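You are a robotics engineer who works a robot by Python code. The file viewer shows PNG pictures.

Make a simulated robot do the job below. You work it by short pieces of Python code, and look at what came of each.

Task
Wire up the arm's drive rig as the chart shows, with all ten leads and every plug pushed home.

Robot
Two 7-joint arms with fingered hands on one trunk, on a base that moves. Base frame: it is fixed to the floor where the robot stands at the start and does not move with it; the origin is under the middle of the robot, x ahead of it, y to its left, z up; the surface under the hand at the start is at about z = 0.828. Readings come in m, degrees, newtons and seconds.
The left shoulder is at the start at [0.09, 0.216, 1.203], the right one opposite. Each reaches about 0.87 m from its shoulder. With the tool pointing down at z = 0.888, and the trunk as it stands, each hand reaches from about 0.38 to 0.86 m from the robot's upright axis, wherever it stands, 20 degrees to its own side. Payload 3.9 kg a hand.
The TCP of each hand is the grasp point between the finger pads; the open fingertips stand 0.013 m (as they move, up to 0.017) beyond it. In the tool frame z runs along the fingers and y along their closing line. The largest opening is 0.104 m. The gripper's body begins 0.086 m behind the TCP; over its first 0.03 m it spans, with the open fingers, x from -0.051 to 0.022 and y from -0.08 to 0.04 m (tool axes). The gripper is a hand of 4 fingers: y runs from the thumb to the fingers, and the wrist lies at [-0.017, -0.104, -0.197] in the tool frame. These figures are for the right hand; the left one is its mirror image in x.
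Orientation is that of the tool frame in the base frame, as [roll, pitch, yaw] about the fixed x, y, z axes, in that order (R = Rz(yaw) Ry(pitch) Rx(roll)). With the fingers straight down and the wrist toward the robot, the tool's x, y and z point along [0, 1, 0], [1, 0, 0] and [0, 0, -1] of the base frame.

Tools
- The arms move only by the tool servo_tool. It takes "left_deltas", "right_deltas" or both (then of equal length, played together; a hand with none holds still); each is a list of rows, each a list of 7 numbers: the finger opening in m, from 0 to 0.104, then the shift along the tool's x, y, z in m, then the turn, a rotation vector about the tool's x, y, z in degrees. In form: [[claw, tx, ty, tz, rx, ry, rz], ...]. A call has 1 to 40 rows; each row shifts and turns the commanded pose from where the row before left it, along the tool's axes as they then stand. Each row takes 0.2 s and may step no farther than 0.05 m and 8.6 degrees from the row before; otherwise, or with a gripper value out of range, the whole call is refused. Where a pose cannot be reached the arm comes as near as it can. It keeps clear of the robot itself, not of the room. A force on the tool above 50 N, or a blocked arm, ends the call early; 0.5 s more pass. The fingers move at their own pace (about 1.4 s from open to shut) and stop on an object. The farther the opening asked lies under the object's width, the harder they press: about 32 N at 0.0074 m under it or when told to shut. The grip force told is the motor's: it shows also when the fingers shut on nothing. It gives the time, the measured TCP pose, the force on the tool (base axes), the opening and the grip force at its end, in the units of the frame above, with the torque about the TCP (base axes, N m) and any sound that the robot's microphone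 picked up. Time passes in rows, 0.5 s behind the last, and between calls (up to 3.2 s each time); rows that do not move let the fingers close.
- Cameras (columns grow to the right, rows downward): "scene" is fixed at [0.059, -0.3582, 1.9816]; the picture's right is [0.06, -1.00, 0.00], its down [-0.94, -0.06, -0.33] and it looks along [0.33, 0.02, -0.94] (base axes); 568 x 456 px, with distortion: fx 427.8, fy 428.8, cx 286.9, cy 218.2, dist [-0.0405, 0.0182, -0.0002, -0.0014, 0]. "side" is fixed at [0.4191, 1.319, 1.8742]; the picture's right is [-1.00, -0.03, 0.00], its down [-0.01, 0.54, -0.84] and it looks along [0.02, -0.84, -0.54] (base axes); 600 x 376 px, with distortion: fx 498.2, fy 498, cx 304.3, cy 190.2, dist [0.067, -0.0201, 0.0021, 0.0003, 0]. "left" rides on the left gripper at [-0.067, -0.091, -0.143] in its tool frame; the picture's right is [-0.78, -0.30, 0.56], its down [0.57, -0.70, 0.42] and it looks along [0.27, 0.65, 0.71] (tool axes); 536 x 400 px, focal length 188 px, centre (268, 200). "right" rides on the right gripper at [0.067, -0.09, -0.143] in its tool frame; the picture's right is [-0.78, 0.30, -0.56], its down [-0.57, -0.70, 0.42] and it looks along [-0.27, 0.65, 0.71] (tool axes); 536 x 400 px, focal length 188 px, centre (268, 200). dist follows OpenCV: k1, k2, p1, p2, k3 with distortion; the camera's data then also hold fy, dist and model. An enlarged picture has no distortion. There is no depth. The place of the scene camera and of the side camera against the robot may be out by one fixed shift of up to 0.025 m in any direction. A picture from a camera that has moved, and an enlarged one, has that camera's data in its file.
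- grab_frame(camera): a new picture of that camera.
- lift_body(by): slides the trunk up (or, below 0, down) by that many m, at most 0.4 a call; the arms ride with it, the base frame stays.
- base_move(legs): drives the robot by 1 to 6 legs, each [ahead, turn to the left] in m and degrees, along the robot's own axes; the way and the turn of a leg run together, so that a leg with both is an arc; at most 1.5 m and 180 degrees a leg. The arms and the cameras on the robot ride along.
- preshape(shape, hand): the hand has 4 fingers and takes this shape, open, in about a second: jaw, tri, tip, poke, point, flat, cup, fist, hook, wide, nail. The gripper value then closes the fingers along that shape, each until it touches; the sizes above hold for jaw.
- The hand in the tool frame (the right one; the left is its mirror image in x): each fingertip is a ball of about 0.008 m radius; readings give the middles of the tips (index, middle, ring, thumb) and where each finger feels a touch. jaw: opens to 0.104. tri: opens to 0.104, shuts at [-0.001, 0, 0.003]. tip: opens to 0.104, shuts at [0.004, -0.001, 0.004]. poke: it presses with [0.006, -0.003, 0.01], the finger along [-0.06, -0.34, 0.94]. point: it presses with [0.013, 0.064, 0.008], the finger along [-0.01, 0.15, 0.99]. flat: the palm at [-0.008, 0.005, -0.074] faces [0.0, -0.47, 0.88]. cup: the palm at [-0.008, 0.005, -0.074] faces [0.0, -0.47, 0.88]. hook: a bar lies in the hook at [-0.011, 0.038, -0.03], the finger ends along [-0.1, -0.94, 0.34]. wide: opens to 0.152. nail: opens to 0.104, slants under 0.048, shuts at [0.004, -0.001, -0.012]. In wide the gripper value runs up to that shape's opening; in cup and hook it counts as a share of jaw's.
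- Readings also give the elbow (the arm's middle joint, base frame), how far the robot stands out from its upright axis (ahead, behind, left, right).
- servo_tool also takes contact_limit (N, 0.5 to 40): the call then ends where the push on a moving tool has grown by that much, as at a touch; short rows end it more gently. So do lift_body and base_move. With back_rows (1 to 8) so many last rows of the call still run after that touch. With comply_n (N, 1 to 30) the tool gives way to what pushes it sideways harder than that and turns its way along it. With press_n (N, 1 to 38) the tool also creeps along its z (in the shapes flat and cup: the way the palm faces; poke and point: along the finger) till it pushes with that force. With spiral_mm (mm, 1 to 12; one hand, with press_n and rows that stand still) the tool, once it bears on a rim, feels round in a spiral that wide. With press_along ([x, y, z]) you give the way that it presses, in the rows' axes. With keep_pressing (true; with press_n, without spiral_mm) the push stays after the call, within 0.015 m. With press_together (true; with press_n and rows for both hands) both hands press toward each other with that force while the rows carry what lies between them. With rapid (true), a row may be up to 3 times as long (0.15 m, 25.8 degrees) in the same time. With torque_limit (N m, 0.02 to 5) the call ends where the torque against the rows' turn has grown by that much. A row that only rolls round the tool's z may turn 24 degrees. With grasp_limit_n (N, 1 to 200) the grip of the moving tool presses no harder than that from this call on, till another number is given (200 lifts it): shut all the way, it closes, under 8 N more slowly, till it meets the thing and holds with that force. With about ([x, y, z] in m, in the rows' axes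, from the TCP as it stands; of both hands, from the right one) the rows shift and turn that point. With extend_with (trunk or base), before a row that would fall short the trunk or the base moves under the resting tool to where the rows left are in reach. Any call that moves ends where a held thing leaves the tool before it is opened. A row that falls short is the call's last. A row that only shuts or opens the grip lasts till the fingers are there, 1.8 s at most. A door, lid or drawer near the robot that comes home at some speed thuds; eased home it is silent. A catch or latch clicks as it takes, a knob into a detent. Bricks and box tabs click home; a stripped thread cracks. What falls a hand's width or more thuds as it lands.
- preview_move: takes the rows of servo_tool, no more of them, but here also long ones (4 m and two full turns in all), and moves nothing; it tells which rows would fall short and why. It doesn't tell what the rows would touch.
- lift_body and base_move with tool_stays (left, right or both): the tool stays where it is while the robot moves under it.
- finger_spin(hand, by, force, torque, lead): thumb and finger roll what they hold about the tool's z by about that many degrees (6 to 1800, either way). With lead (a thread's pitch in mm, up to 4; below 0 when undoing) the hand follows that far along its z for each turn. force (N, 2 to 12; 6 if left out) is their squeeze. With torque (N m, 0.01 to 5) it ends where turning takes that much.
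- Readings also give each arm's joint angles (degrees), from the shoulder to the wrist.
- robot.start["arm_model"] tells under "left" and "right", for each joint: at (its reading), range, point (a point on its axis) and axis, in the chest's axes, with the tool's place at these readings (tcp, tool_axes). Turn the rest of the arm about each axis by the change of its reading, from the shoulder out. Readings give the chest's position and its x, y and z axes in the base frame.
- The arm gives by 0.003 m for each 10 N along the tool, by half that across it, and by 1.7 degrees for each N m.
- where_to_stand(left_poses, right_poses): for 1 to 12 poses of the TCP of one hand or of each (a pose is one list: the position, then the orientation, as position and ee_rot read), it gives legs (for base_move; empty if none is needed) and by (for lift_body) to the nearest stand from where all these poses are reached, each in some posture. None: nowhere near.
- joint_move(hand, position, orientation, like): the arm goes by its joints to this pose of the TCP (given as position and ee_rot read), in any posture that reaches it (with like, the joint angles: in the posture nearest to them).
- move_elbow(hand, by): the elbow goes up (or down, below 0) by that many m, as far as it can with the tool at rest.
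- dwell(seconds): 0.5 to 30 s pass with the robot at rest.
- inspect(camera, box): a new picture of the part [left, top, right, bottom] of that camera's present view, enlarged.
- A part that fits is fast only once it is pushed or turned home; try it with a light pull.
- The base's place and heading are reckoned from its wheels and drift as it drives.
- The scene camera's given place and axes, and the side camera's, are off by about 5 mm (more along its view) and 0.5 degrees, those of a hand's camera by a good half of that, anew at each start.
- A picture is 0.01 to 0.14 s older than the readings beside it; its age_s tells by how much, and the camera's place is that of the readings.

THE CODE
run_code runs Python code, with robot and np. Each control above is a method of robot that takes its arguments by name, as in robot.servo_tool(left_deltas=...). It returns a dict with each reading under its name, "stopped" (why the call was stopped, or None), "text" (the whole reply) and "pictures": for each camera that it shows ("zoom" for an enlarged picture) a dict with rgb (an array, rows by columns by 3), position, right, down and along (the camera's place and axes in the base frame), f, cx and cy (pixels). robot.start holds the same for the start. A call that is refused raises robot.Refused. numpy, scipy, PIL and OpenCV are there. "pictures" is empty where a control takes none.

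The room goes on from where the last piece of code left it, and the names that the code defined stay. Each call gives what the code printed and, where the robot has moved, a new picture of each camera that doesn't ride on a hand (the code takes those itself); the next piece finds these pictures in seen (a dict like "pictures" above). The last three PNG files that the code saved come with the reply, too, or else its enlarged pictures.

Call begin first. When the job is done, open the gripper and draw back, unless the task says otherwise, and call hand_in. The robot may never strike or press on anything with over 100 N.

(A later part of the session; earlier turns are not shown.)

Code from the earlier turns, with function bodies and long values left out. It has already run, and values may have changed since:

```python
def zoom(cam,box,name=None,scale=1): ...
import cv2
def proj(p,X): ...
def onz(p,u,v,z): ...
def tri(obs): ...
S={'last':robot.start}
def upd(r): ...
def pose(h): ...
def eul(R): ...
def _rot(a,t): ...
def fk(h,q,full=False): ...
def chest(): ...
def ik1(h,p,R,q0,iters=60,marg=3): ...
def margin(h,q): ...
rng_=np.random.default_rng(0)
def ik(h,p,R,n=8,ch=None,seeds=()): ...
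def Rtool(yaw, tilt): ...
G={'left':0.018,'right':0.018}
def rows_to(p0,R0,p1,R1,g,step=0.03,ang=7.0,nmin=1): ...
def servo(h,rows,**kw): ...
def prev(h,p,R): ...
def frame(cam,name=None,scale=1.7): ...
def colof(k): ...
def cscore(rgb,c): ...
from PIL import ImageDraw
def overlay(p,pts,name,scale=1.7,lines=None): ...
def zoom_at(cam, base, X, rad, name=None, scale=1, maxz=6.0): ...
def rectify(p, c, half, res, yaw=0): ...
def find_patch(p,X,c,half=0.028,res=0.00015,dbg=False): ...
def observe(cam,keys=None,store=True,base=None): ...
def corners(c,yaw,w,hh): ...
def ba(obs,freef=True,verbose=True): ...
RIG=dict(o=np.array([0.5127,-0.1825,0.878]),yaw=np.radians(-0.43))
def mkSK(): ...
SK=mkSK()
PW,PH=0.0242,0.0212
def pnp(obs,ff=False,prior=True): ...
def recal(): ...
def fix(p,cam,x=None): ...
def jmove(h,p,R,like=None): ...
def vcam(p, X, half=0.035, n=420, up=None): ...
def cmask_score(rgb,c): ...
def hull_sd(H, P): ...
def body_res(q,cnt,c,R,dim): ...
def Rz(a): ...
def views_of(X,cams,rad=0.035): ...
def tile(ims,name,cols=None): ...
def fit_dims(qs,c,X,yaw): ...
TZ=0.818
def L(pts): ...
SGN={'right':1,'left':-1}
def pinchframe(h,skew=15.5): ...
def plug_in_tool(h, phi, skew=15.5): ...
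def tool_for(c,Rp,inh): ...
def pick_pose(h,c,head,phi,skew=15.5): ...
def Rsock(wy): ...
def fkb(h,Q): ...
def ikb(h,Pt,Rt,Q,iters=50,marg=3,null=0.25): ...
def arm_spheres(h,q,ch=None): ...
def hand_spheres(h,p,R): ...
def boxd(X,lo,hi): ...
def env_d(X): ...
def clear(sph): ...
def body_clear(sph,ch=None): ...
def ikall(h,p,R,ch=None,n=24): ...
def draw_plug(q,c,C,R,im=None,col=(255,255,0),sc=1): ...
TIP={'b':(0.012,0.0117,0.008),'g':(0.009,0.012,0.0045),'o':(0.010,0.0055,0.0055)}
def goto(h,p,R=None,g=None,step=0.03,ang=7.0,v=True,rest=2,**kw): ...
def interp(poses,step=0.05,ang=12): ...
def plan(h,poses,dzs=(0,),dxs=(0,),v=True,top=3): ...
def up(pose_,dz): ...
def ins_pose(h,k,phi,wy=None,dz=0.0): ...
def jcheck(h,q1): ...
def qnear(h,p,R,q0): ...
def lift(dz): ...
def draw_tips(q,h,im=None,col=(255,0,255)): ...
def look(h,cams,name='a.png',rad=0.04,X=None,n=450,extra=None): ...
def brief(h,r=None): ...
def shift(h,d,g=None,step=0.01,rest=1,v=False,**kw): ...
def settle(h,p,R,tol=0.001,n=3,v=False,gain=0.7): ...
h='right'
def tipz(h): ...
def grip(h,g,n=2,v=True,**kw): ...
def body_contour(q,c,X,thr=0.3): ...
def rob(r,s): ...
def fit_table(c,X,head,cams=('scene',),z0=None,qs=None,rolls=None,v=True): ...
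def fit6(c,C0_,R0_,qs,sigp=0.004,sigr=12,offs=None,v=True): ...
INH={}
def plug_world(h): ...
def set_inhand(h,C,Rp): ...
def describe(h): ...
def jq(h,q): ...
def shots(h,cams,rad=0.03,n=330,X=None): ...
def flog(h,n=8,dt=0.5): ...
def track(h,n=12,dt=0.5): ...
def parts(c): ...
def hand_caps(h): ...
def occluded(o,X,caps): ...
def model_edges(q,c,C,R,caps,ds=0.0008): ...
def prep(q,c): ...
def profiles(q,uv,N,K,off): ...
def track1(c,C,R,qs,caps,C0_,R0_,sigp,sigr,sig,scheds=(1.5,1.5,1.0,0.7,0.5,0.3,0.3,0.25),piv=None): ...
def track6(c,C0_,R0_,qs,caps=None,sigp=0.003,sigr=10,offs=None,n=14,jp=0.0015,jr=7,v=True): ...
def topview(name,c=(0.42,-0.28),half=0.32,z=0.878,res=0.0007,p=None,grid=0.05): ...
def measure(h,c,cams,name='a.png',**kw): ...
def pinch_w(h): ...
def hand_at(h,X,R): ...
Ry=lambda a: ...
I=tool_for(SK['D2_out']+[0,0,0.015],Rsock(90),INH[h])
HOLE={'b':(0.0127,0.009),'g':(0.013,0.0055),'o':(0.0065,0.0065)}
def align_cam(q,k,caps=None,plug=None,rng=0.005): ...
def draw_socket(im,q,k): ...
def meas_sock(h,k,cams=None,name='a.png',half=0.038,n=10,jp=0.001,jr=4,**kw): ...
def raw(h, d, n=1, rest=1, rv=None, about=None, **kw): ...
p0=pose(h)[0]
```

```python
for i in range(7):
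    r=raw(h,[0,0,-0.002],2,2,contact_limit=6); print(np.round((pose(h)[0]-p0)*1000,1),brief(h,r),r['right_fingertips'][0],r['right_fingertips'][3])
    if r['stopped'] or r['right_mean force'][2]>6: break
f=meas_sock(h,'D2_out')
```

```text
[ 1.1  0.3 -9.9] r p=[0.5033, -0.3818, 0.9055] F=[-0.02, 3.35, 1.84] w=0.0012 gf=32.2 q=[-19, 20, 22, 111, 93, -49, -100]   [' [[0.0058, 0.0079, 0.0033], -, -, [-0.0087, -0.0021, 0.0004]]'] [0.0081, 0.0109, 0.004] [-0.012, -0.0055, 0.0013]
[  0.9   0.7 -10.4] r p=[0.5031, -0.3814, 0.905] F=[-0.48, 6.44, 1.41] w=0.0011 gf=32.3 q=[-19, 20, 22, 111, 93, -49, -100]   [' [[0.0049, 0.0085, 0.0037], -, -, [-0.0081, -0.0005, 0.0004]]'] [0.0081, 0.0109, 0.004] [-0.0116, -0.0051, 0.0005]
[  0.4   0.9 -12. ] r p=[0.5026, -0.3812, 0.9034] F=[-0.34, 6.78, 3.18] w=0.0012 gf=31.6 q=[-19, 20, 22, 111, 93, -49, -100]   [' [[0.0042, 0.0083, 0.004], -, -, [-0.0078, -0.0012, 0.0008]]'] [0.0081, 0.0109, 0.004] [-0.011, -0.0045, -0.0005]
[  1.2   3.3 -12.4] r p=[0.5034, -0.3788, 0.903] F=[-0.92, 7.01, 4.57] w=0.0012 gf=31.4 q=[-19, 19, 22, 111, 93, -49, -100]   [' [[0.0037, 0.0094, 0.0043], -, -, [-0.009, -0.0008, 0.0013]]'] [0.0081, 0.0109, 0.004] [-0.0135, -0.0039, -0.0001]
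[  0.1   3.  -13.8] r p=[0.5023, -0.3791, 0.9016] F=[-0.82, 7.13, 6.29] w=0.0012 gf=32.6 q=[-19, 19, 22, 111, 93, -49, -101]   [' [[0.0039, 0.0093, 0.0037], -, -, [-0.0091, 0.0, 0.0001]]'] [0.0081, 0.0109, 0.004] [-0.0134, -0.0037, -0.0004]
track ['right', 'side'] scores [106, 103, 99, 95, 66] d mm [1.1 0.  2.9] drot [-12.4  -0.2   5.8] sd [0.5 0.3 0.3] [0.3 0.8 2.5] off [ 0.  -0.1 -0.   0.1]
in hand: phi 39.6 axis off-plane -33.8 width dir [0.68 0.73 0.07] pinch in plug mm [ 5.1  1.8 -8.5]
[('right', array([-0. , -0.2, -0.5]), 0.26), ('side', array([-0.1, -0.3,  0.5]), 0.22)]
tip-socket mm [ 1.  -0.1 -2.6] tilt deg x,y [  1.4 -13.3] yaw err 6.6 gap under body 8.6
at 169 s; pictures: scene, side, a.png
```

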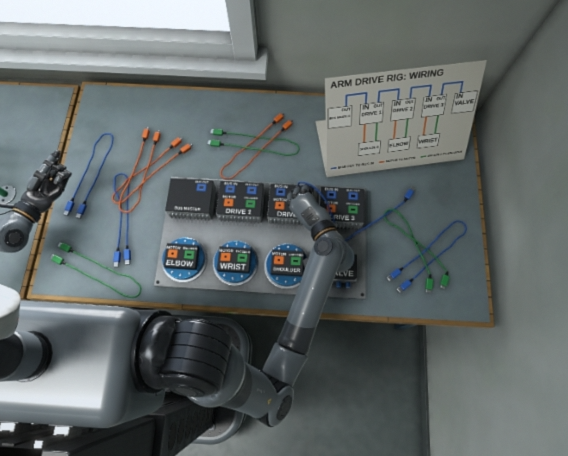

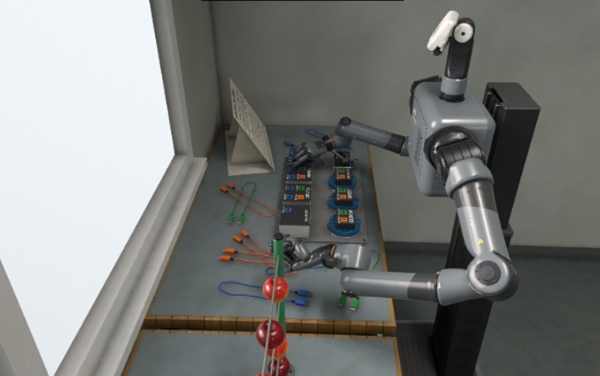

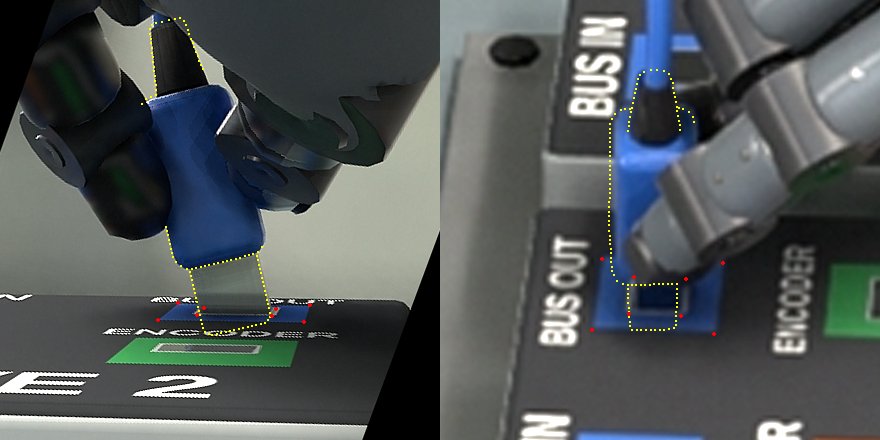

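```python
def st(h,r=None):
    r=r or S['last']; print(np.round((pose(h)[0]-p0)*1000,1),'F',r.get(h+'_mean force',r[h+'_ft_force']),'gf',r[h+'_grasp_force'],'tips',r[h+'_fingertips'][0],r[h+'_fingertips'][3],'STOP' if r['stopped'] else '',[l[:200] for l in r['text'].split('\n') if 'sound' in l or 'click' in l or 'heard' in l])
r=raw(h,[0,0,0.001],1,3,grasp_limit_n=12); st(h,r)
for i in range(3):
    r=raw(h,[0,-0.002,0],2,2); st(h,r)
f=meas_sock(h,'D2_out')
```

```text
[ -0.1  -1.4 -13.8] F [-1.24, 3.62, 5.19] gf 13.1 tips [0.0082, 0.0119, 0.0041] [-0.0094, -0.0064, 0.0024]  []
[ -0.6  -3.2 -13.8] F [-1.72, 2.41, 5.55] gf 11.9 tips [0.0082, 0.0119, 0.0041] [-0.0094, -0.0064, 0.0024]  []
[  1.4  -3.2 -14.8] F [-1.87, 3.46, 5.91] gf 12.5 tips [0.0077, 0.0131, 0.0058] [-0.0094, -0.0064, 0.0024]  []
[  1.2  -4.3 -14.5] F [-2.15, 5.86, 5.46] gf 12.3 tips [0.0077, 0.0131, 0.0058] [-0.0094, -0.0064, 0.0024]  []
track ['right', 'side'] scores [85, 78, 65, 59, 58] d mm [-1.   2.1 -1.3] drot [ 8.  -0.6  0.5] sd [0.5 0.3 0.3] [0.6 0.5 1.5] off [-0.1  0.1 -0.  -0.2]
in hand: phi 42.3 axis off-plane -26.1 width dir [ 0.6   0.8  -0.02] pinch in plug mm [ 4.  -1.2 -7.9]
[('right', array([ 0. , -0.4, -0.3]), 0.26), ('side', array([-0.1, -0.4,  0.6]), 0.22)]
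tip-socket mm [ 1.5 -1.8 -5. ] tilt deg x,y [ 1.8 -5.2] yaw err 6.8 gap under body 6.8
at 173 s; pictures: scene, side, a.png
```

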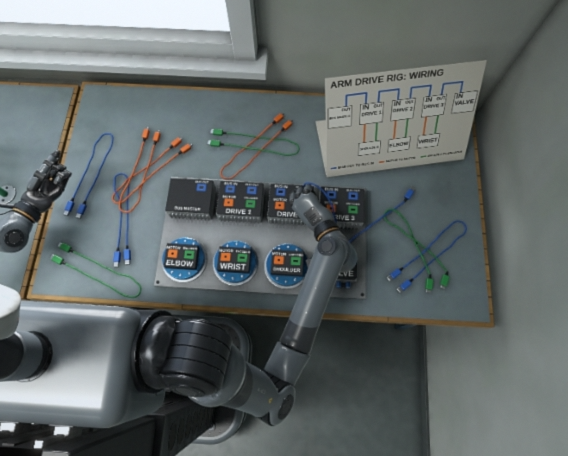

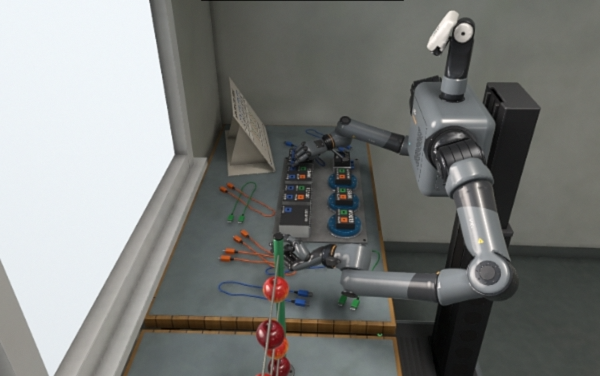

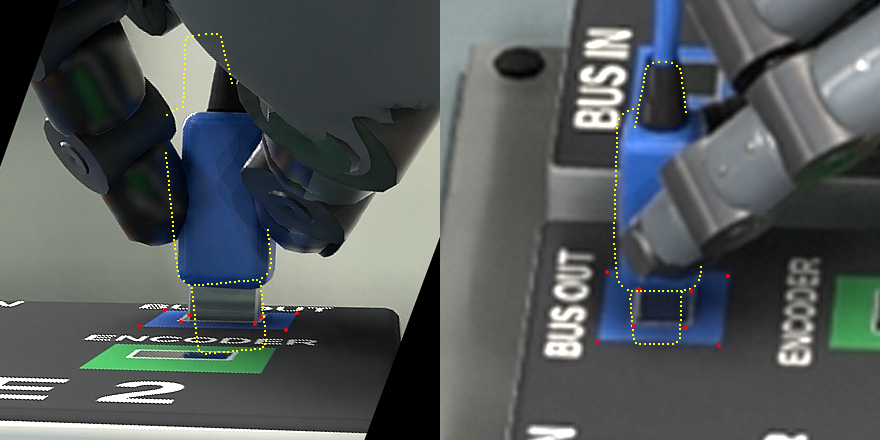

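```python
_me=model_edges
ZCLIP=[None]
def model_edges(q,c,C,R,caps,ds=0.0008):
    X,N,K=_me(q,c,C,R,caps,ds)
    if ZCLIP[0] is not None: m=X[:,2]>ZCLIP[0]; return X[m],N[m],K[m]
    return X,N,K
_ms=meas_sock
def meas_sock(h,k,*a,**kw):
    ZCLIP[0]=SK[k][2]+0.0003
    try: return _ms(h,k,*a,**kw)
    finally: ZCLIP[0]=None
def force(h): r=S['last']; return np.array(r.get(h+'_mean force',r[h+'_ft_force']))
for i in range(8):
    F=force(h); d=np.clip(F[:2]*0.00025,-0.001,0.001); dz=-0.0012 if F[2]<9 and np.linalg.norm(F[:2])<4 else 0
    r=raw(h,[d[0],d[1],dz],1,3); st(h,r)
f=meas_sock(h,'D2_out',jr=6)
```

```text
[  0.7  -4.4 -14.7] F [-0.77, 5.28, 5.43] gf 11.8 tips [0.0077, 0.0131, 0.0058] [-0.0094, -0.0064, 0.0024]  []
[ -0.5  -4.1 -15.3] F [-0.69, 3.96, 5.18] gf 11.6 tips [0.0077, 0.0131, 0.0058] [-0.0094, -0.0064, 0.0024]  []
[  0.6  -2.7 -14.4] F [0.42, 4.22, 3.88] gf 12.0 tips [0.0077, 0.0131, 0.0058] [-0.0099, -0.007, 0.0006]  []
[  0.   -3.4 -13.4] F [-1.03, 2.03, 5.03] gf 12.4 tips [0.0075, 0.0118, 0.005] [-0.0091, -0.0079, 0.0021]  []
[ -0.3  -3.2 -13.7] F [-0.22, 0.45, 6.64] gf 11.9 tips [0.0075, 0.0118, 0.005] [-0.0091, -0.0079, 0.0021]  []
[  1.6  -3.  -14.3] F [-0.29, -0.28, 8.43] gf 11.8 tips [0.0075, 0.0118, 0.005] [-0.0091, -0.0079, 0.0021]  []
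[  1.8  -3.  -14.4] F [-0.79, -0.11, 9.18] gf 11.8 tips [0.0075, 0.0118, 0.005] [-0.0091, -0.0079, 0.0021]  []
[  1.6  -2.9 -14.5] F [-0.45, -0.84, 9.36] gf 12.5 tips [0.0075, 0.0118, 0.005] [-0.0091, -0.0079, 0.0021]  []
track ['right', 'side'] scores [84, 74, 73, 71, 66] d mm [-0.7 -3.3 -2.4] drot [7.2 0.2 0. ] sd [0.5 0.3 0.3] [0.4 0.7 2.4] off [ 0.  0.  0. -0.]
in hand: phi 45.2 axis off-plane -19.4 width dir [ 0.52  0.85 -0.1 ] pinch in plug mm [ 1.5  1.6 -6.8]
[('right', array([-0.1,  1. ,  1. ]), 0.27), ('side', array([ 0.1, -0.3,  0.5]), 0.22)]
tip-socket mm [ 1.   0.8 -6.3] tilt deg x,y [1.8 1.5] yaw err 6.6 gap under body 5.7
at 180 s; pictures: scene, side, a.png
```

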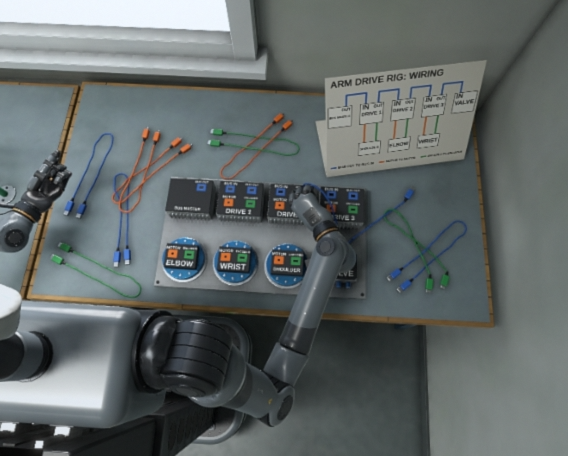

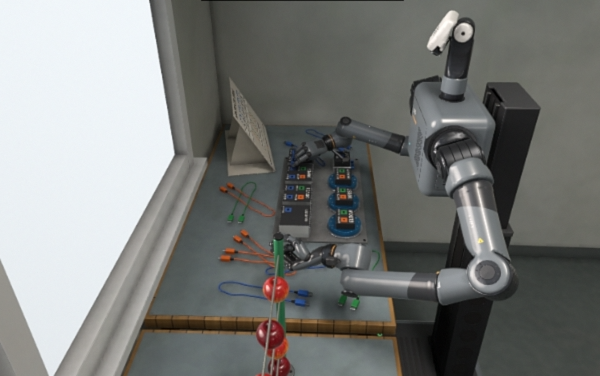

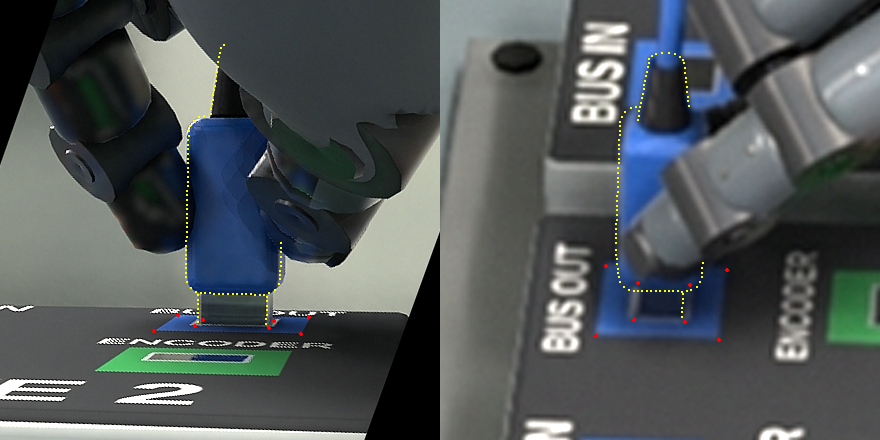

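```python
print(S['last']['right_torque'],S['last'].get('right_touch'))
r=raw(h,[0,0,0],1,2,grasp_limit_n=17); st(h,r)
for i in range(8):
    F=force(h); d=np.clip(F[:2]*0.00025,-0.001,0.001); dz=-0.0012 if F[2]<17 and np.linalg.norm(F[:2])<4 else 0
    r=raw(h,[d[0],d[1],dz],1,3); st(h,r); print('   ',r['right_torque'])
    if abs(r['right_torque'][1])>0.6: break
f=meas_sock(h,'D2_out',jr=4)
```

```text
[0.05, -0.02, 0.04] [[0.0051, 0.0084, 0.0052], None, None, [-0.0054, -0.0031, 0.0026]]
[  0.1  -2.4 -13.8] F [-0.27, 0.34, 8.39] gf 17.2 tips [0.0075, 0.0118, 0.005] [-0.0096, -0.0054, 0.0015]  []
[ -0.2  -2.2 -14.2] F [-0.38, 1.66, 8.0] gf 17.0 tips [0.0075, 0.0118, 0.005] [-0.0105, -0.0059, 0.0008]  []
    [0.06, -0.04, 0.03]
[ -0.5  -0.6 -17.4] F [-0.55, 1.04, 10.38] gf 17.0 tips [0.0075, 0.0118, 0.005] [-0.0104, -0.0057, 0.0012]  []
    [0.09, -0.05, 0.03]
[ -0.4  -0.6 -17.7] F [-1.36, 1.0, 12.06] gf 17.1 tips [0.0075, 0.0118, 0.005] [-0.0115, -0.0051, 0.0009]  []
    [0.08, -0.06, 0.03]
[ -1.3  -1.  -17.3] F [-0.41, 0.8, 13.57] gf 16.8 tips [0.0075, 0.0118, 0.005] [-0.0115, -0.0051, 0.0009]  []
    [0.07, -0.07, 0.05]
[ -1.5  -0.8 -17.5] F [0.51, -0.9, 14.29] gf 16.8 tips [0.0075, 0.0118, 0.005] [-0.0115, -0.0051, 0.0009]  []
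    [0.13, -0.09, 0.04]
[ -2.3  -1.5 -18.6] F [-1.3, -0.17, 15.67] gf 17.5 tips [0.0075, 0.0118, 0.005] [-0.0115, -0.0051, 0.0009]  []
    [0.07, -0.08, 0.07]
[ -1.7  -0.3 -19.1] F [-0.14, -0.25, 16.76] gf 16.9 tips [0.0075, 0.0118, 0.005] [-0.0126, -0.004, 0.0012]  []
    [0.11, -0.08, 0.04]
[ -0.7  -1.6 -20. ] F [-1.25, -0.35, 18.72] gf 16.7 tips [0.0075, 0.0118, 0.005] [-0.0119, -0.0045, 0.0001]  []
    [0.11, -0.1, 0.02]
track ['right', 'side'] scores [32, 31, 30, 30, 29] d mm [1.  1.1 0.1] drot [-2.1 -2.1 -3.1] sd [0.8 0.5 0.6] [0.9 1.6 6.1] off [-0.   0.  -0.  -0.1]
in hand: phi 42.3 axis off-plane -20.8 width dir [ 0.52  0.86 -0.03] pinch in plug mm [ 1.2  0.2 -7.9]
[('right', array([ 0. , -0.4, -0.5]), 0.27), ('side', array([-0.4, -0.3,  0.4]), 0.21)]
tip-socket mm [  1.1   0.9 -13. ] tilt deg x,y [ 4.4 -0.4] yaw err 3.6 gap under body -1.1
at 188 s; pictures: scene, side, a.png
```

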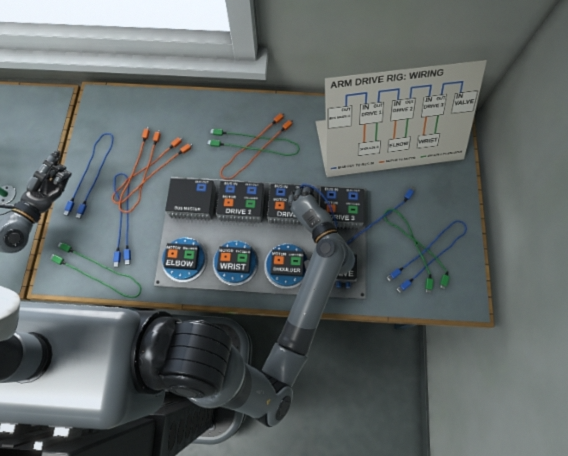

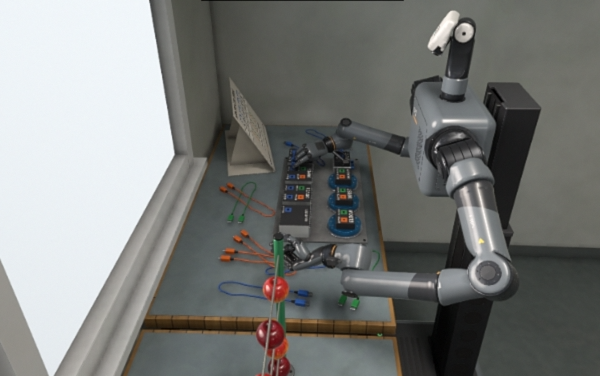

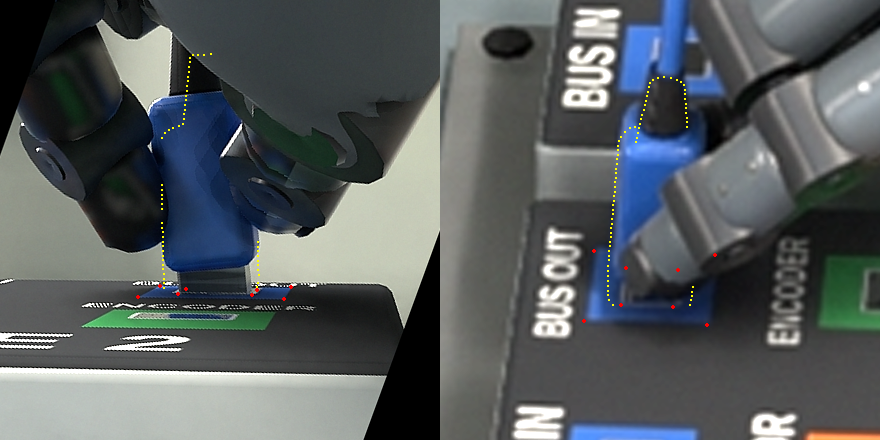

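```python
r=raw(h,[0,0,0],1,2,grasp_limit_n=11); st(h,r)
for i in range(8):
    F=force(h)
    if F[2]<3: break
    d=np.clip(F[:2]*0.00025,-0.001,0.001); r=raw(h,[d[0],d[1],0.0015],1,2); st(h,r)
ims=shots(h,['right','side'],n=400,X=SK['D2_out']+[0,0,0.02])
grip(h,0.03,n=3)
ims+=shots(h,['right','side'],n=400,X=SK['D2_out']+[0,0,0.02]); tile(ims,'a.png',2)
```

```text
[ -0.9  -1.9 -20.3] F [-0.86, -0.25, 18.29] gf 12.0 tips [0.0079, 0.0134, 0.0052] [-0.0119, -0.0045, 0.0001]  []
[ -1.   -2.  -20.1] F [0.45, -0.34, 17.0] gf 11.1 tips [0.0079, 0.0134, 0.0052] [-0.0123, -0.0043, 0.001]  []
[ -0.8  -2.  -19.7] F [-0.81, 0.21, 13.49] gf 10.7 tips [0.0079, 0.0134, 0.0052] [-0.011, -0.0043, 0.0011]  []
[ -1.5  -2.6 -20.7] F [0.36, 0.61, 11.32] gf 11.0 tips [0.0079, 0.0134, 0.0052] [-0.0106, -0.005, 0.0018]  []
[ -1.2  -2.7 -20.4] F [-1.25, 0.83, 9.7] gf 11.1 tips [0.0079, 0.0134, 0.0052] [-0.0106, -0.005, 0.0018]  []
[ -0.9  -1.8 -19. ] F [0.48, 0.08, 6.52] gf 10.7 tips [0.0079, 0.0134, 0.0052] [-0.0106, -0.005, 0.0018]  []
[ -0.8  -2.1 -18.9] F [0.13, 1.08, 6.02] gf 11.0 tips [0.0079, 0.0134, 0.0052] [-0.0106, -0.005, 0.0018]  []
[ -2.1  -1.5 -18.1] F [0.53, 0.49, 3.54] gf 11.0 tips [0.0074, 0.0124, 0.0048] [-0.0108, -0.0056, 0.001]  []
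[ -0.8  -2.  -17.8] F [1.4, -0.85, 2.33] gf 9.9 tips [0.0074, 0.0124, 0.0048] [-0.0106, -0.0076, 0.002]  []
r p=[0.5025, -0.3832, 0.9025] F=[2.84, -0.24, 6.49] w=0.0331 gf=0.2 q=[-19, 19, 22, 111, 93, -49, -101]   [' [-, -, -, [0.0026, -0.0257, 0.0118]]']
at 196 s; pictures: scene, side, a.png
```

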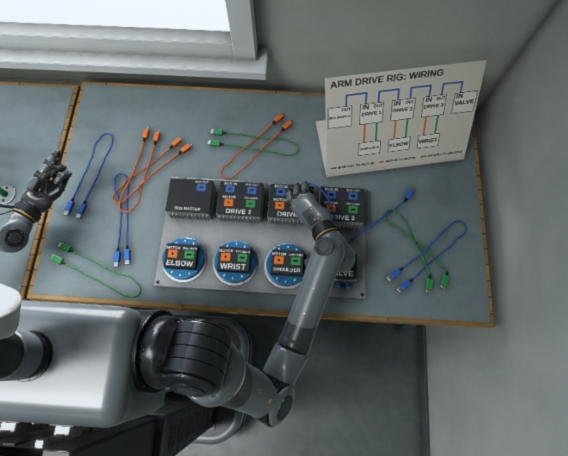

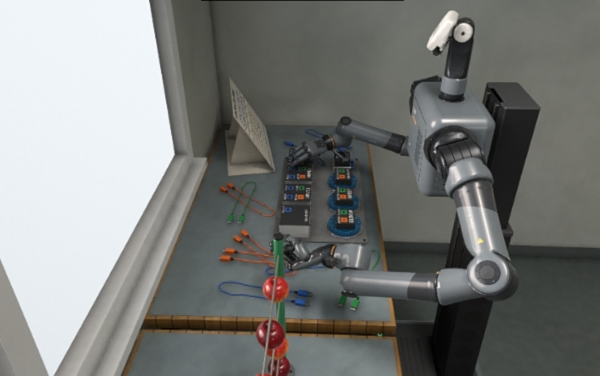

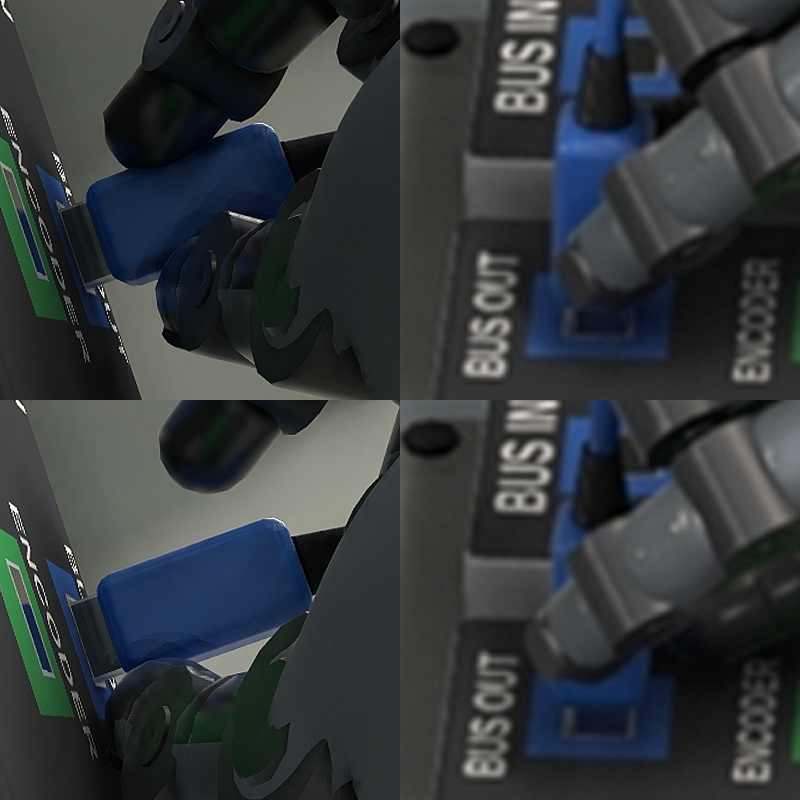

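```python
LOG=[]
STD=('t:','left_','right_','trunk travel','robot x','stands out','chest','left joints allow','right joints allow','stopped in')
_upd=upd
def upd(r):
    ex=[l for l in r.get('text','').split('\n') if not l.startswith(STD)]
    if ex: LOG.append((r.get('t'),ex))
    snd=[l for l in r.get('text','').split('\n') if any(w in l.lower() for w in('sound','click','thud','crack','heard'))]
    if snd: print('   SOUND',r.get('t'),snd)
    return _upd(r)
def st(h,r=None):
    r=r or S['last']; print(np.round((pose(h)[0]-p0)*1000,1),'F',r.get(h+'_mean force',r[h+'_ft_force']),'gf',r[h+'_grasp_force'],'i',np.round(np.array(r[h+'_fingertips'][0])*1000,1),'t',np.round(np.array(r[h+'_fingertips'][3])*1000,1),'STOP' if r['stopped'] else '')
r=raw(h,[0,0,0.032],4,1); st(h,r)
def push_pose(h,k,phi,z,wy=None,skew=15.5):
    wy=90*SGN[h] if wy is None else wy
    return tool_for(SK[k]+[0,0,z],Rsock(wy),plug_in_tool(h,phi,skew))
PP=push_pose(h,'D2_out',15,0.046); print(prev(h,*PP)['text'].split('\n')[0])
goto(h,*PP,ang=4); settle(h,*PP,v=True)
tile(shots(h,['right','side','scene'],rad=0.05,n=400,X=SK['D2_out']+[0,0,0.04]),'a.png')
```

```text
[-0.6 -0.7 14. ] F [0.1, 0.0, -0.5] gf 0.1 i [ 9. 22.  4.] t [  0.2 -23.7   2.9] 
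every row is in reach
r p=[0.514, -0.3853, 0.9289] F=[-0.08, 0.07, -0.11] w=0.0328 gf=0.1 q=[0, 49, 8, 102, 86, -77, -73]    err mm [-0.1 -2.1  0.3] deg 0.4
settled err mm [-0.3  0.6 -0.4]
at 202 s; pictures: scene, side, a.png
```

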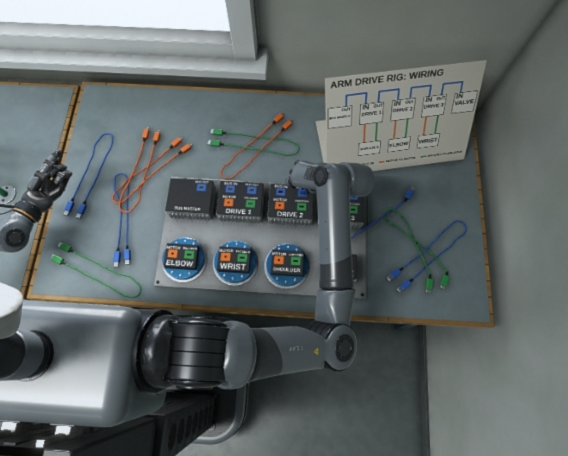

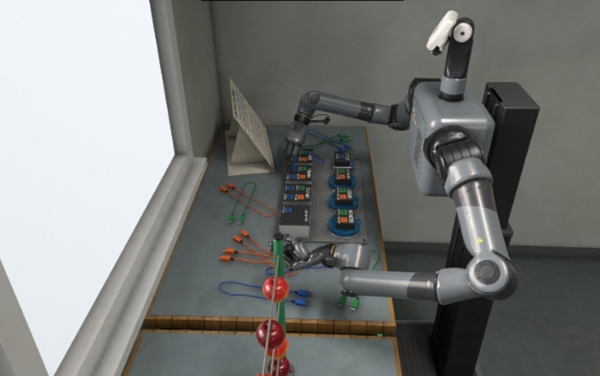

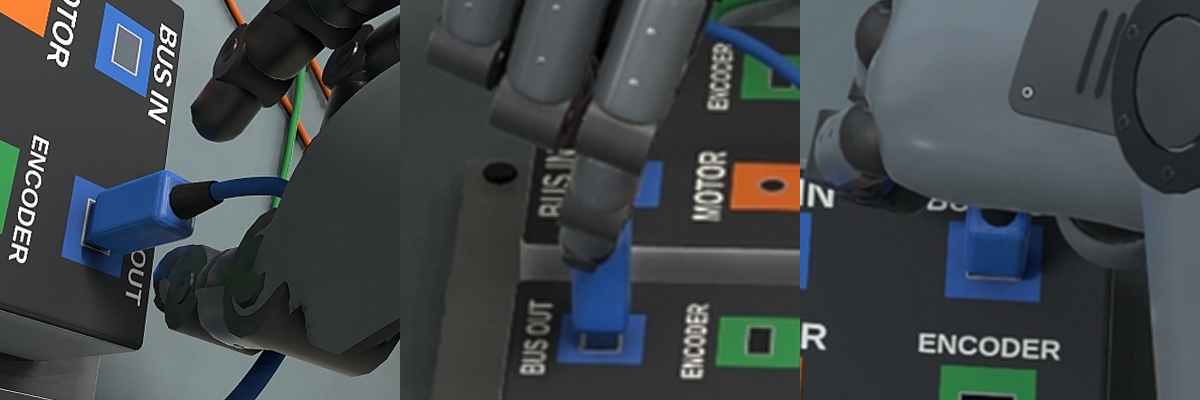

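```python
p0=pose(h)[0]
r=raw(h,[0,0,-0.002],1,1); grip(h,0.0,n=3,grasp_limit_n=5)
def press(h,fmax,n=20,dz=0.0015,lat=4):
    for i in range(n):
        F=force(h)
        if F[2]>fmax: break
        d=np.clip(F[:2]*0.00025,-0.001,0.001)*(np.linalg.norm(F[:2])>0.8)
        r=raw(h,[d[0],d[1],-dz if np.linalg.norm(F[:2])<lat else 0],1,2); st(h,r)
        if r['stopped']: break
press(h,24)
print(S['last'].get('right_touch'))
tile(shots(h,['right','side'],rad=0.035,n=450,X=SK['D2_out']+[0,0,0.025]),'a.png')
```

```text
r p=[0.5135, -0.3817, 0.9263] F=[-0.21, 0.22, 0.59] w=0.0014 gf=3.3 q=[0, 49, 7, 102, 85, -77, -73]   [' [[0.0065, 0.0016, 0.0071], -, -, [0.0015, -0.006, 0.0041]]']
[-0.4  0.6 -2. ] F [0.05, 1.26, 3.86] gf 5.2 i [6.4 6.1 3.8] t [ -0.2 -12.2   3. ] 
[ 0.2  1.3 -2.1] F [-0.06, 0.33, 6.02] gf 4.8 i [7.5 5.1 5.4] t [ -1.7 -13.1   3.6] 
[ 0.2  1.2 -2.2] F [-0.04, 0.92, 6.95] gf 4.9 i [7.5 5.1 5.4] t [ -1.7 -13.1   3.6] 
[ 0.3 -0.3 -2.5] F [-0.27, 1.2, 9.41] gf 4.6 i [7.5 5.1 5.4] t [ -1.7 -13.1   3.6] 
[-0.8  0.3 -2.7] F [-0.17, 0.98, 10.55] gf 5.3 i [7.5 5.1 5.4] t [ -0.4 -11.7   3.2] 
   SOUND 208.8 ['heard: snap']
[-0.1  0.9 -7. ] F [-0.27, 0.9, 9.57] gf 4.8 i [7.5 5.1 5.4] t [ -0.7 -13.5   3.5] 
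[-0.4  2.6 -7.4] F [0.18, 1.57, 9.48] gf 5.2 i [7.5 5.1 5.4] t [ -1.  -12.3   3.1] 
[-0.3  2.8 -7.5] F [-0.59, 1.08, 11.53] gf 5.3 i [7.5 5.1 5.4] t [ -1.  -12.3   3.1] 
[ 0.2  2.7 -7.6] F [-0.74, -0.02, 13.03] gf 5.3 i [6.9 5.6 3.6] t [ -2.1 -13.6   3.6] 
[ 0.3  2.7 -7.8] F [-1.14, 0.76, 15.02] gf 4.9 i [6.9 5.6 3.6] t [ -2.1 -13.6   3.6] 
[-0.1  2.7 -7.9] F [-0.49, 0.65, 16.5] gf 5.3 i [6.9 5.6 3.6] t [ -2.1 -13.6   3.6] 
[ 0.   3.2 -8.3] F [0.59, 0.22, 19.14] gf 4.4 i [7.1 4.2 3.3] t [ -2.1 -13.6   3.6] 
[-0.2  3.2 -8.5] F [-0.43, -0.02, 21.09] gf 4.5 i [7.1 4.2 3.3] t [ -2.1 -13.6   3.6] 
[-0.2  3.4 -8.6] F [0.05, 0.33, 23.17] gf 4.7 i [7.1 4.2 3.3] t [ -2.1 -13.6   3.6] 
[ 0.   3.7 -8.8] F [-0.29, -0.03, 25.27] gf 5.3 i [7.1 4.2 3.3] t [ -2.1 -13.6   3.6] 
[[0.0071, 0.0012, 0.0073], None, None, [0.001, -0.0084, 0.005]]
at 215 s; pictures: scene, side, a.png
```

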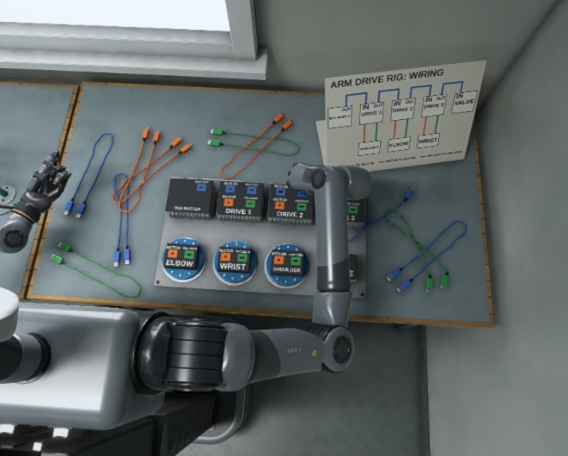

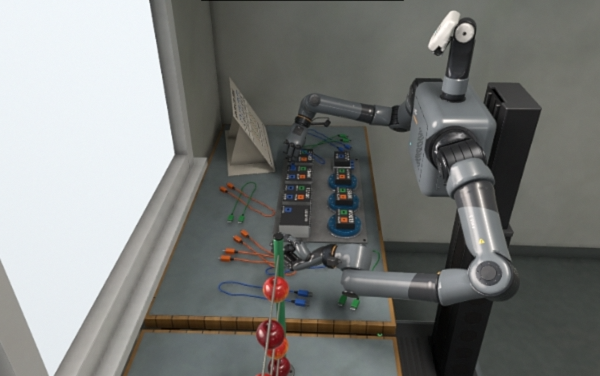

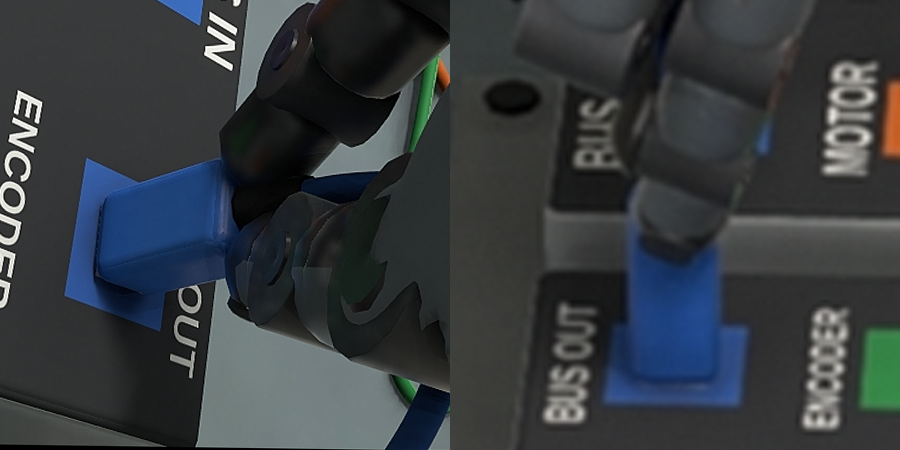

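```python
def unload(h,n=14):
    for i in range(n):
        F=force(h)
        if F[2]<1.5: break
        r=raw(h,[0,0,min(0.005,max(0.0015,F[2]*0.0004))],1,2)
unload(h); st(h)
r=raw(h,[0,0,0.004],1,1); grip(h,0.03,n=2)
r=shift(h,[-0.03,0,0.04],step=0.01,contact_limit=4,v=True); r=shift(h,[-0.08,0.03,0.09],step=0.02,v=True)
DONE={'D2_out':'B2'}
zoom('scene',[260,130,500,320],'a.png',1.6); zoom('side',[245,105,385,195],'b.png',1.3);
```

```text
[-1.3  2.2 -6.4] F [1.3, 0.21, 0.42] gf 4.7 i [6.3 4.6 4. ] t [ -2.1 -13.6   3.6] 
r p=[0.5119, -0.3819, 0.9266] F=[0.03, 0.0, -0.95] w=0.0295 gf=0.1 q=[0, 49, 7, 102, 85, -77, -73]   
r p=[0.4833, -0.3799, 0.9685] F=[-0.3, 0.3, 0.0] w=0.029 gf=0.1 q=[-5, 51, 14, 111, 88, -80, -69]    err mm [1.4 2.  1.9] deg 0.1
r p=[0.4035, -0.3498, 1.0554] F=[0.2, -0.2, -1.4] w=0.0294 gf=0.1 q=[-17, 51, 32, 132, 96, -87, -57]    err mm [ 0.2  0.1 -3.1] deg 0.0
at 226 s; pictures: scene, side, a.png, b.png
```

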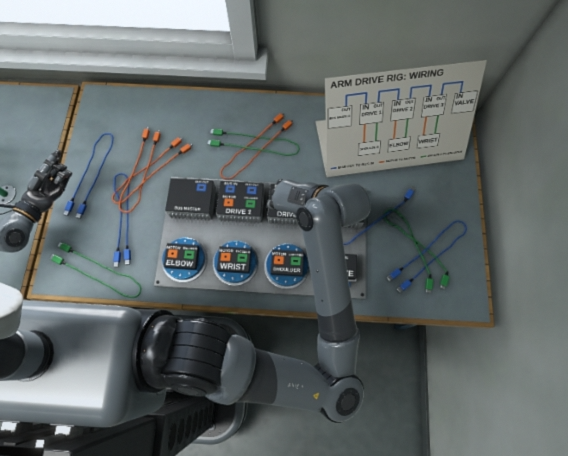

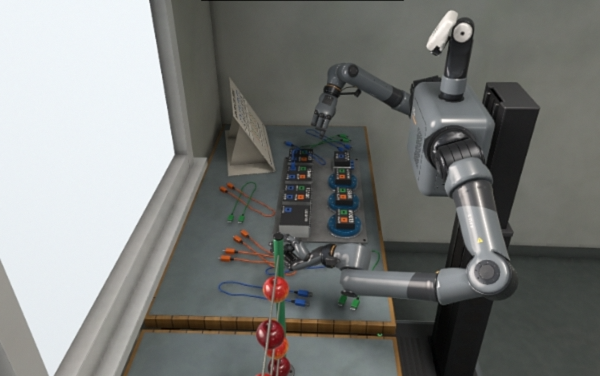

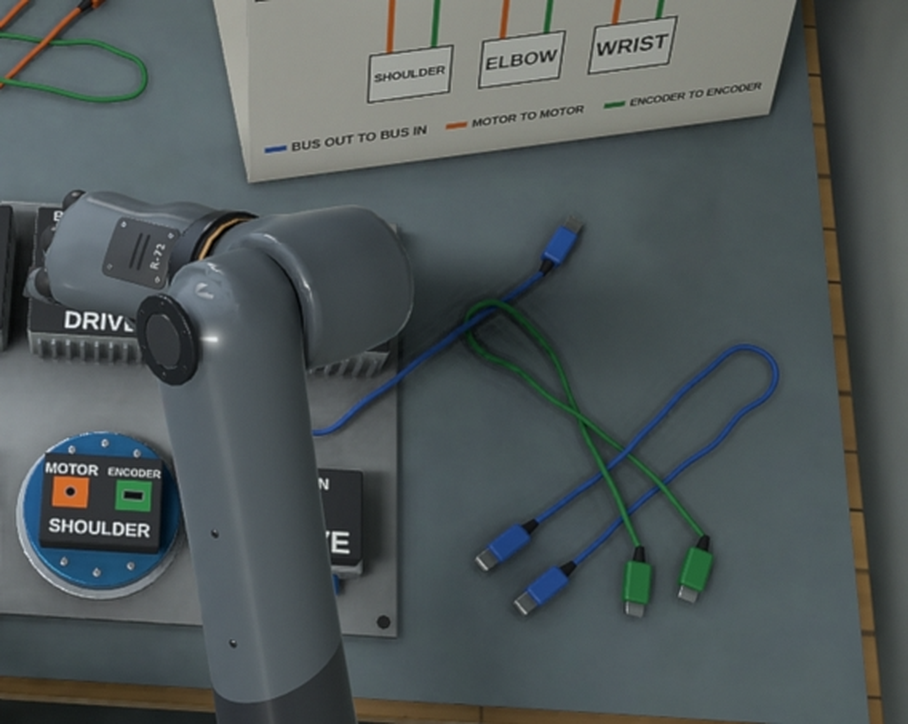

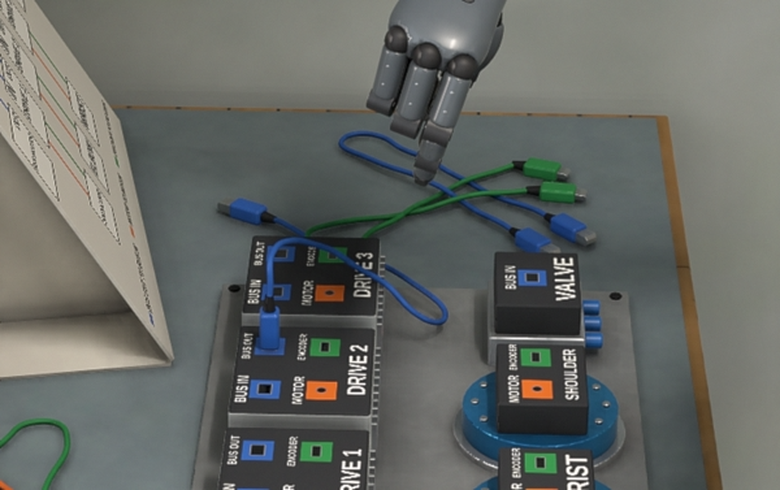

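```python
def locate(c,X,head,cams=('scene',),name='a.png',z0=None,roll=None):
    z0=TZ+0.001 if z0 is None else z0; X=np.array([X[0],X[1],z0+0.007]); qs=views_of(X,cams)
    f0=fit_table(c,X,head,qs=qs[:1],z0=z0,v=False)
    if 'c' not in f0: tile(f0['ims'],name); return None
    best=None; caps=hand_caps('right')+hand_caps('left')
    for roll in((roll,) if roll is not None else (0,90) if c!='o' else(0,)):
        R=Rz(np.radians(f0['head']))@_rot(np.array([1.,0,0]),np.radians(roll)); C=f0['c']
        f=track6(c,C,R,qs,caps,sigp=0.001 if len(qs)==1 else 0.003,sigr=4,n=4,jp=0.0007,jr=3,v=False); f['roll']=roll
        if best is None or f['score']>best['score']: best=f
        print('  roll',roll,'score %.0f'%f['score'],end=';')
    f=best; a=f['R'][:,0]; f['head']=np.degrees(np.arctan2(a[1],a[0])); f['pitch']=np.degrees(np.arcsin(a[2])); f['bank']=np.degrees(np.arcsin(f['R'][2,1 if f['roll']==0 else 2]))
    print(' ->',c,f['c'],'head %.1f pitch %.1f bank %.1f roll %d'%(f['head'],f['pitch'],f['bank'],f['roll']),'off',np.round(f['off'].ravel()*1000,1))
    if name: tile(f['ims'],name)
    return f
def spx(u,v,z=0.826): return onz(fix(sc0,'scene'),u,v,z)
sc0=robot.start['pictures']['scene']
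A=locate('b',spx(409,194),-30,('scene','side'))
pk=pick_pose(h,[*A['c'][:2],0.830],A['head'],45); I=ins_pose(h,'D3_in',48)
mid=(np.array([0.5,-0.6,0.98]),Rtool(-30,-20))
print(eul(pk[1]))
cs=plan(h,[up(pk,0.08),pk,up(pk,0.14),mid,up(I,0.08),I],dzs=(0.08,0,-0.08,-0.16),top=4)
```

```text
roll 0 score 146;  roll 90 score 126; -> b [ 0.5455 -0.6923  0.8253] head -31.4 pitch -0.5 bank 3.1 roll 0 off [ 0.1 -0.  -0.2  0.4]
[-166.0706  -43.2488  -52.9226]
  dz 0 dx 0 margin 32 q0 [ 28  13  42  63 -46 -63 126] q1 [  -8   32   29   95   92  -72 -118] clear 0.017 wrist-drives body 0.087
  dz 0 dx 0 margin 23 q0 [ 16  32  12  66 -19 -74 142] q1 [ -10   38   24   95   98  -67 -119] clear 0.017 wrist-drives body 0.140
  dz -0.08 dx 0 margin 17 q0 [ 37  10  52  71 -53 -67 112] q1 [  -5   31   35  105   89  -79 -107] clear 0.013 upper-motors body 0.106
  dz 0.08 dx 0 margin 8 q0 [ 29  14  47  47 -55 -51 137] q1 [  -5   30   25   82   93  -70 -131] clear 0.017 wrist-drives body 0.072
at 226 s; pictures: a.png
```

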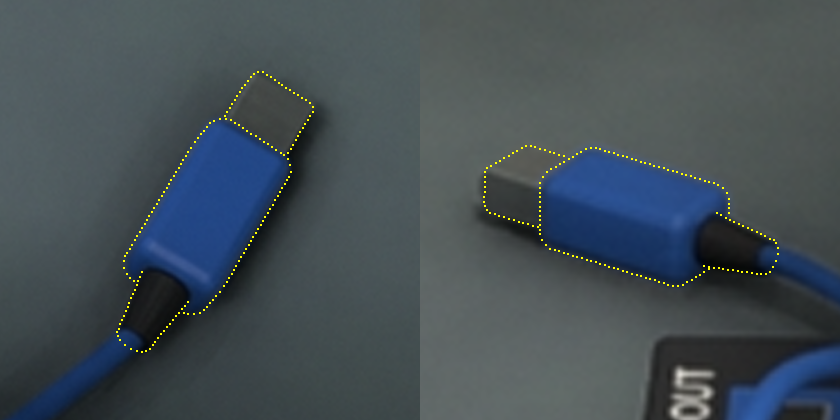

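```python
def pathrows(h,poses,step=0.03,ang=7.0,g=None):
    cur=pose(h); rows=[]; g=G[h] if g is None else g
    for P_ in poses: rows+=rows_to(cur[0],cur[1],np.array(P_[0],float),P_[1],g,step,ang); cur=(np.array(P_[0],float),P_[1])
    return rows
def prevpath(h,poses):
    t=robot.preview_move(**{h+'_deltas':pathrows(h,poses,0.1,20)})['text'].split('\n')[0]; print('preview:',t[:300]); return t.startswith('every')
def status(h):
    q=np.array(S['last'][h+'_joint angles']); sp=arm_spheres(h,q); cl=clear(sp); print('   margin %.0f clear %.3f %s'%(margin(h,q),cl[0],cl[1]),'elbow',S['last'][h+'_elbow'])
def run(h,poses,g=None,step=0.03,ang=7.0,force_=False,**kw):
    if not prevpath(h,poses) and not force_: return False
    for i,P_ in enumerate(poses):
        r=goto(h,*P_,g=g,step=step,ang=ang,v=(i==len(poses)-1),rest=2 if i==len(poses)-1 else 0,**kw)
        if r['stopped'] or 'out of reach' in r['text']: status(h); return False
    status(h); return True
pk=pick_pose(h,[*A['c'][:2],0.830],A['head'],47)
ok=run(h,[(np.array([0.46,-0.55,1.05]),Rtool(-20,-15)),(np.array([0.52,-0.66,1.0]),Rtool(-90,-30)),up(pk,0.09)],g=0.026)
```

```text
preview: every row is in reach
r p=[0.5412, -0.6878, 0.9206] F=[0.29, 0.04, -0.38] w=0.0259 gf=0.2 q=[18, 28, 17, 66, -23, -75, 136]    err mm [0.  1.1 0.6] deg 0.4
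   margin 36 clear 0.101 palm-drives elbow [0.1957, -0.3621, 1.0346]
at 234 s; pictures: scene, side
```

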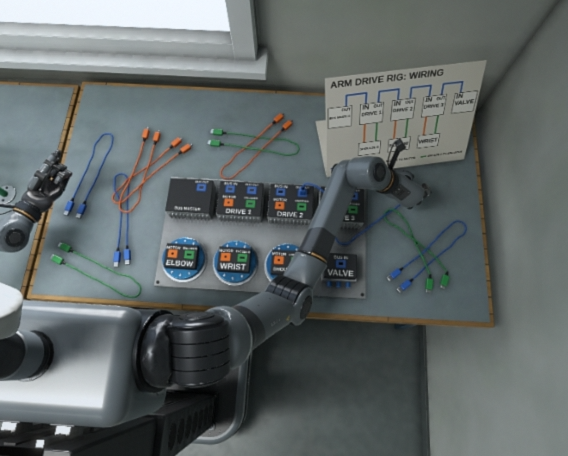

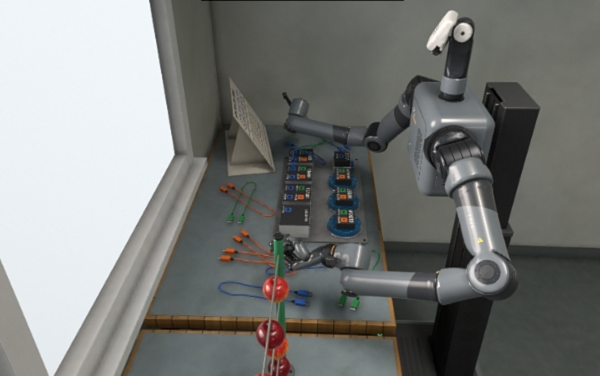

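```python
def hover_fix(h,A,phi,dz=0.02,along=0.0,zt=0.830):
    c=A['col']; hd=np.array([np.cos(np.radians(A['head'])),np.sin(np.radians(A['head'])),0])
    pk=pick_pose(h,np.array([*A['c'][:2],zt])+along*hd,A['head'],phi)
    r=goto(h,*up(pk,dz),step=0.008,v=False,contact_limit=4)
    if r['stopped']: return None
    settle(h,*up(pk,dz))
    qs=views_of(A['c'],(h,)); f=track6(c,A['c'],A['R'],qs,hand_caps(h),sigp=0.0001,sigr=2,offs={h:0.003},n=1,v=False); best=f
    for k in range(6):
        q=dict(qs[0]); j=rng_.normal(0,0.002,2); f=track6(c,A['c']+q['right']*j[0]+q['down']*j[1],A['R'],qs,hand_caps(h),sigp=0.0001,sigr=2,offs={h:0.003},n=1,v=False); f['off']=f['off']+j
        if f['score']>best['score']: best=f
    q=qs[0]; d=q['right']*best['off'][0,0]+q['down']*best['off'][0,1]; d=d-q['along']*d[2]/q['along'][2]
    print('hand camera sees plug shifted by',np.round(d*1000,1),'score %.0f'%best['score'])
    if best['score']<15 or np.linalg.norm(d)>0.008: d=d*0
    pk=(pk[0]+d*0.7,pk[1]); settle(h,*up(pk,dz),v=True)
    return pk,best['ims']
def down_grab(h,A,pk,lim=16,close=True):
    r=goto(h,*up(pk,-0.006),step=0.002,contact_limit=3.5,rest=0,v=False); T=tipz(h); print('tips',T[:,2],'xy err',np.round((pose(h)[0]-pk[0])*1000,1))
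    if not close: return
    if T[:,2].mean()>pk[0][2]+0.005: print('stopped high'); return False
    r=raw(h,[0,0,-0.0012],1,2); print(brief(h,r))
    r=grip(h,0.0,n=3,grasp_limit_n=lim); print(S['last'][h+'_fingertips'])
    C=pinch_w(h); C[2]=A['c'][2]+0.0015; set_inhand(h,C,A['R']); return True
pk,ims=hover_fix(h,A,47); status(h)
ok=down_grab(h,A,pk)
tile(ims+shots(h,['right','scene'],n=420),'a.png')
```

```text
hand camera sees plug shifted by [ 2.3 -0.1  0. ] score 52
settled err mm [ 0.2  0.9 -0.1]
   margin 29 clear 0.040 wrist-drives elbow [0.196, -0.3528, 1.0335]
r p=[0.5413, -0.6904, 0.8295] F=[0.1, -1.1, 1.2] w=0.0266 gf=0.2 q=[20, 27, 14, 49, -26, -62, 145] STOP stopped in row 13 (right hand): the force on the tool changed by as much as was asked; the  [' [[0.0036, 0.0212, 0.0127], -, -, -]'] err mm [-1.5 -1.4  5.5] deg 0.2
tips [0.8287 0.8317] xy err [-1.5 -1.4 -0.5]
r p=[0.5411, -0.6902, 0.8297] F=[-0.22, 0.14, 3.42] w=0.0237 gf=0.0 q=[20, 27, 14, 49, -27, -61, 146]   [' [[0.0039, 0.0215, 0.0134], -, -, -]']
r p=[0.5434, -0.689, 0.8304] F=[0.01, -0.84, 4.09] w=0.0071 gf=15.6 q=[20, 27, 14, 48, -26, -61, 146]   [' [[0.006, 0.0067, 0.0051], -, -, [-0.0005, -0.0105, 0.0038]]']
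[[0.0085, 0.01, 0.0049], [-0.0108, -0.0026, -0.0525], [-0.0299, -0.0068, -0.0602], [-0.001, -0.0139, 0.0028]]
at 246 s; pictures: scene, side, a.png
```

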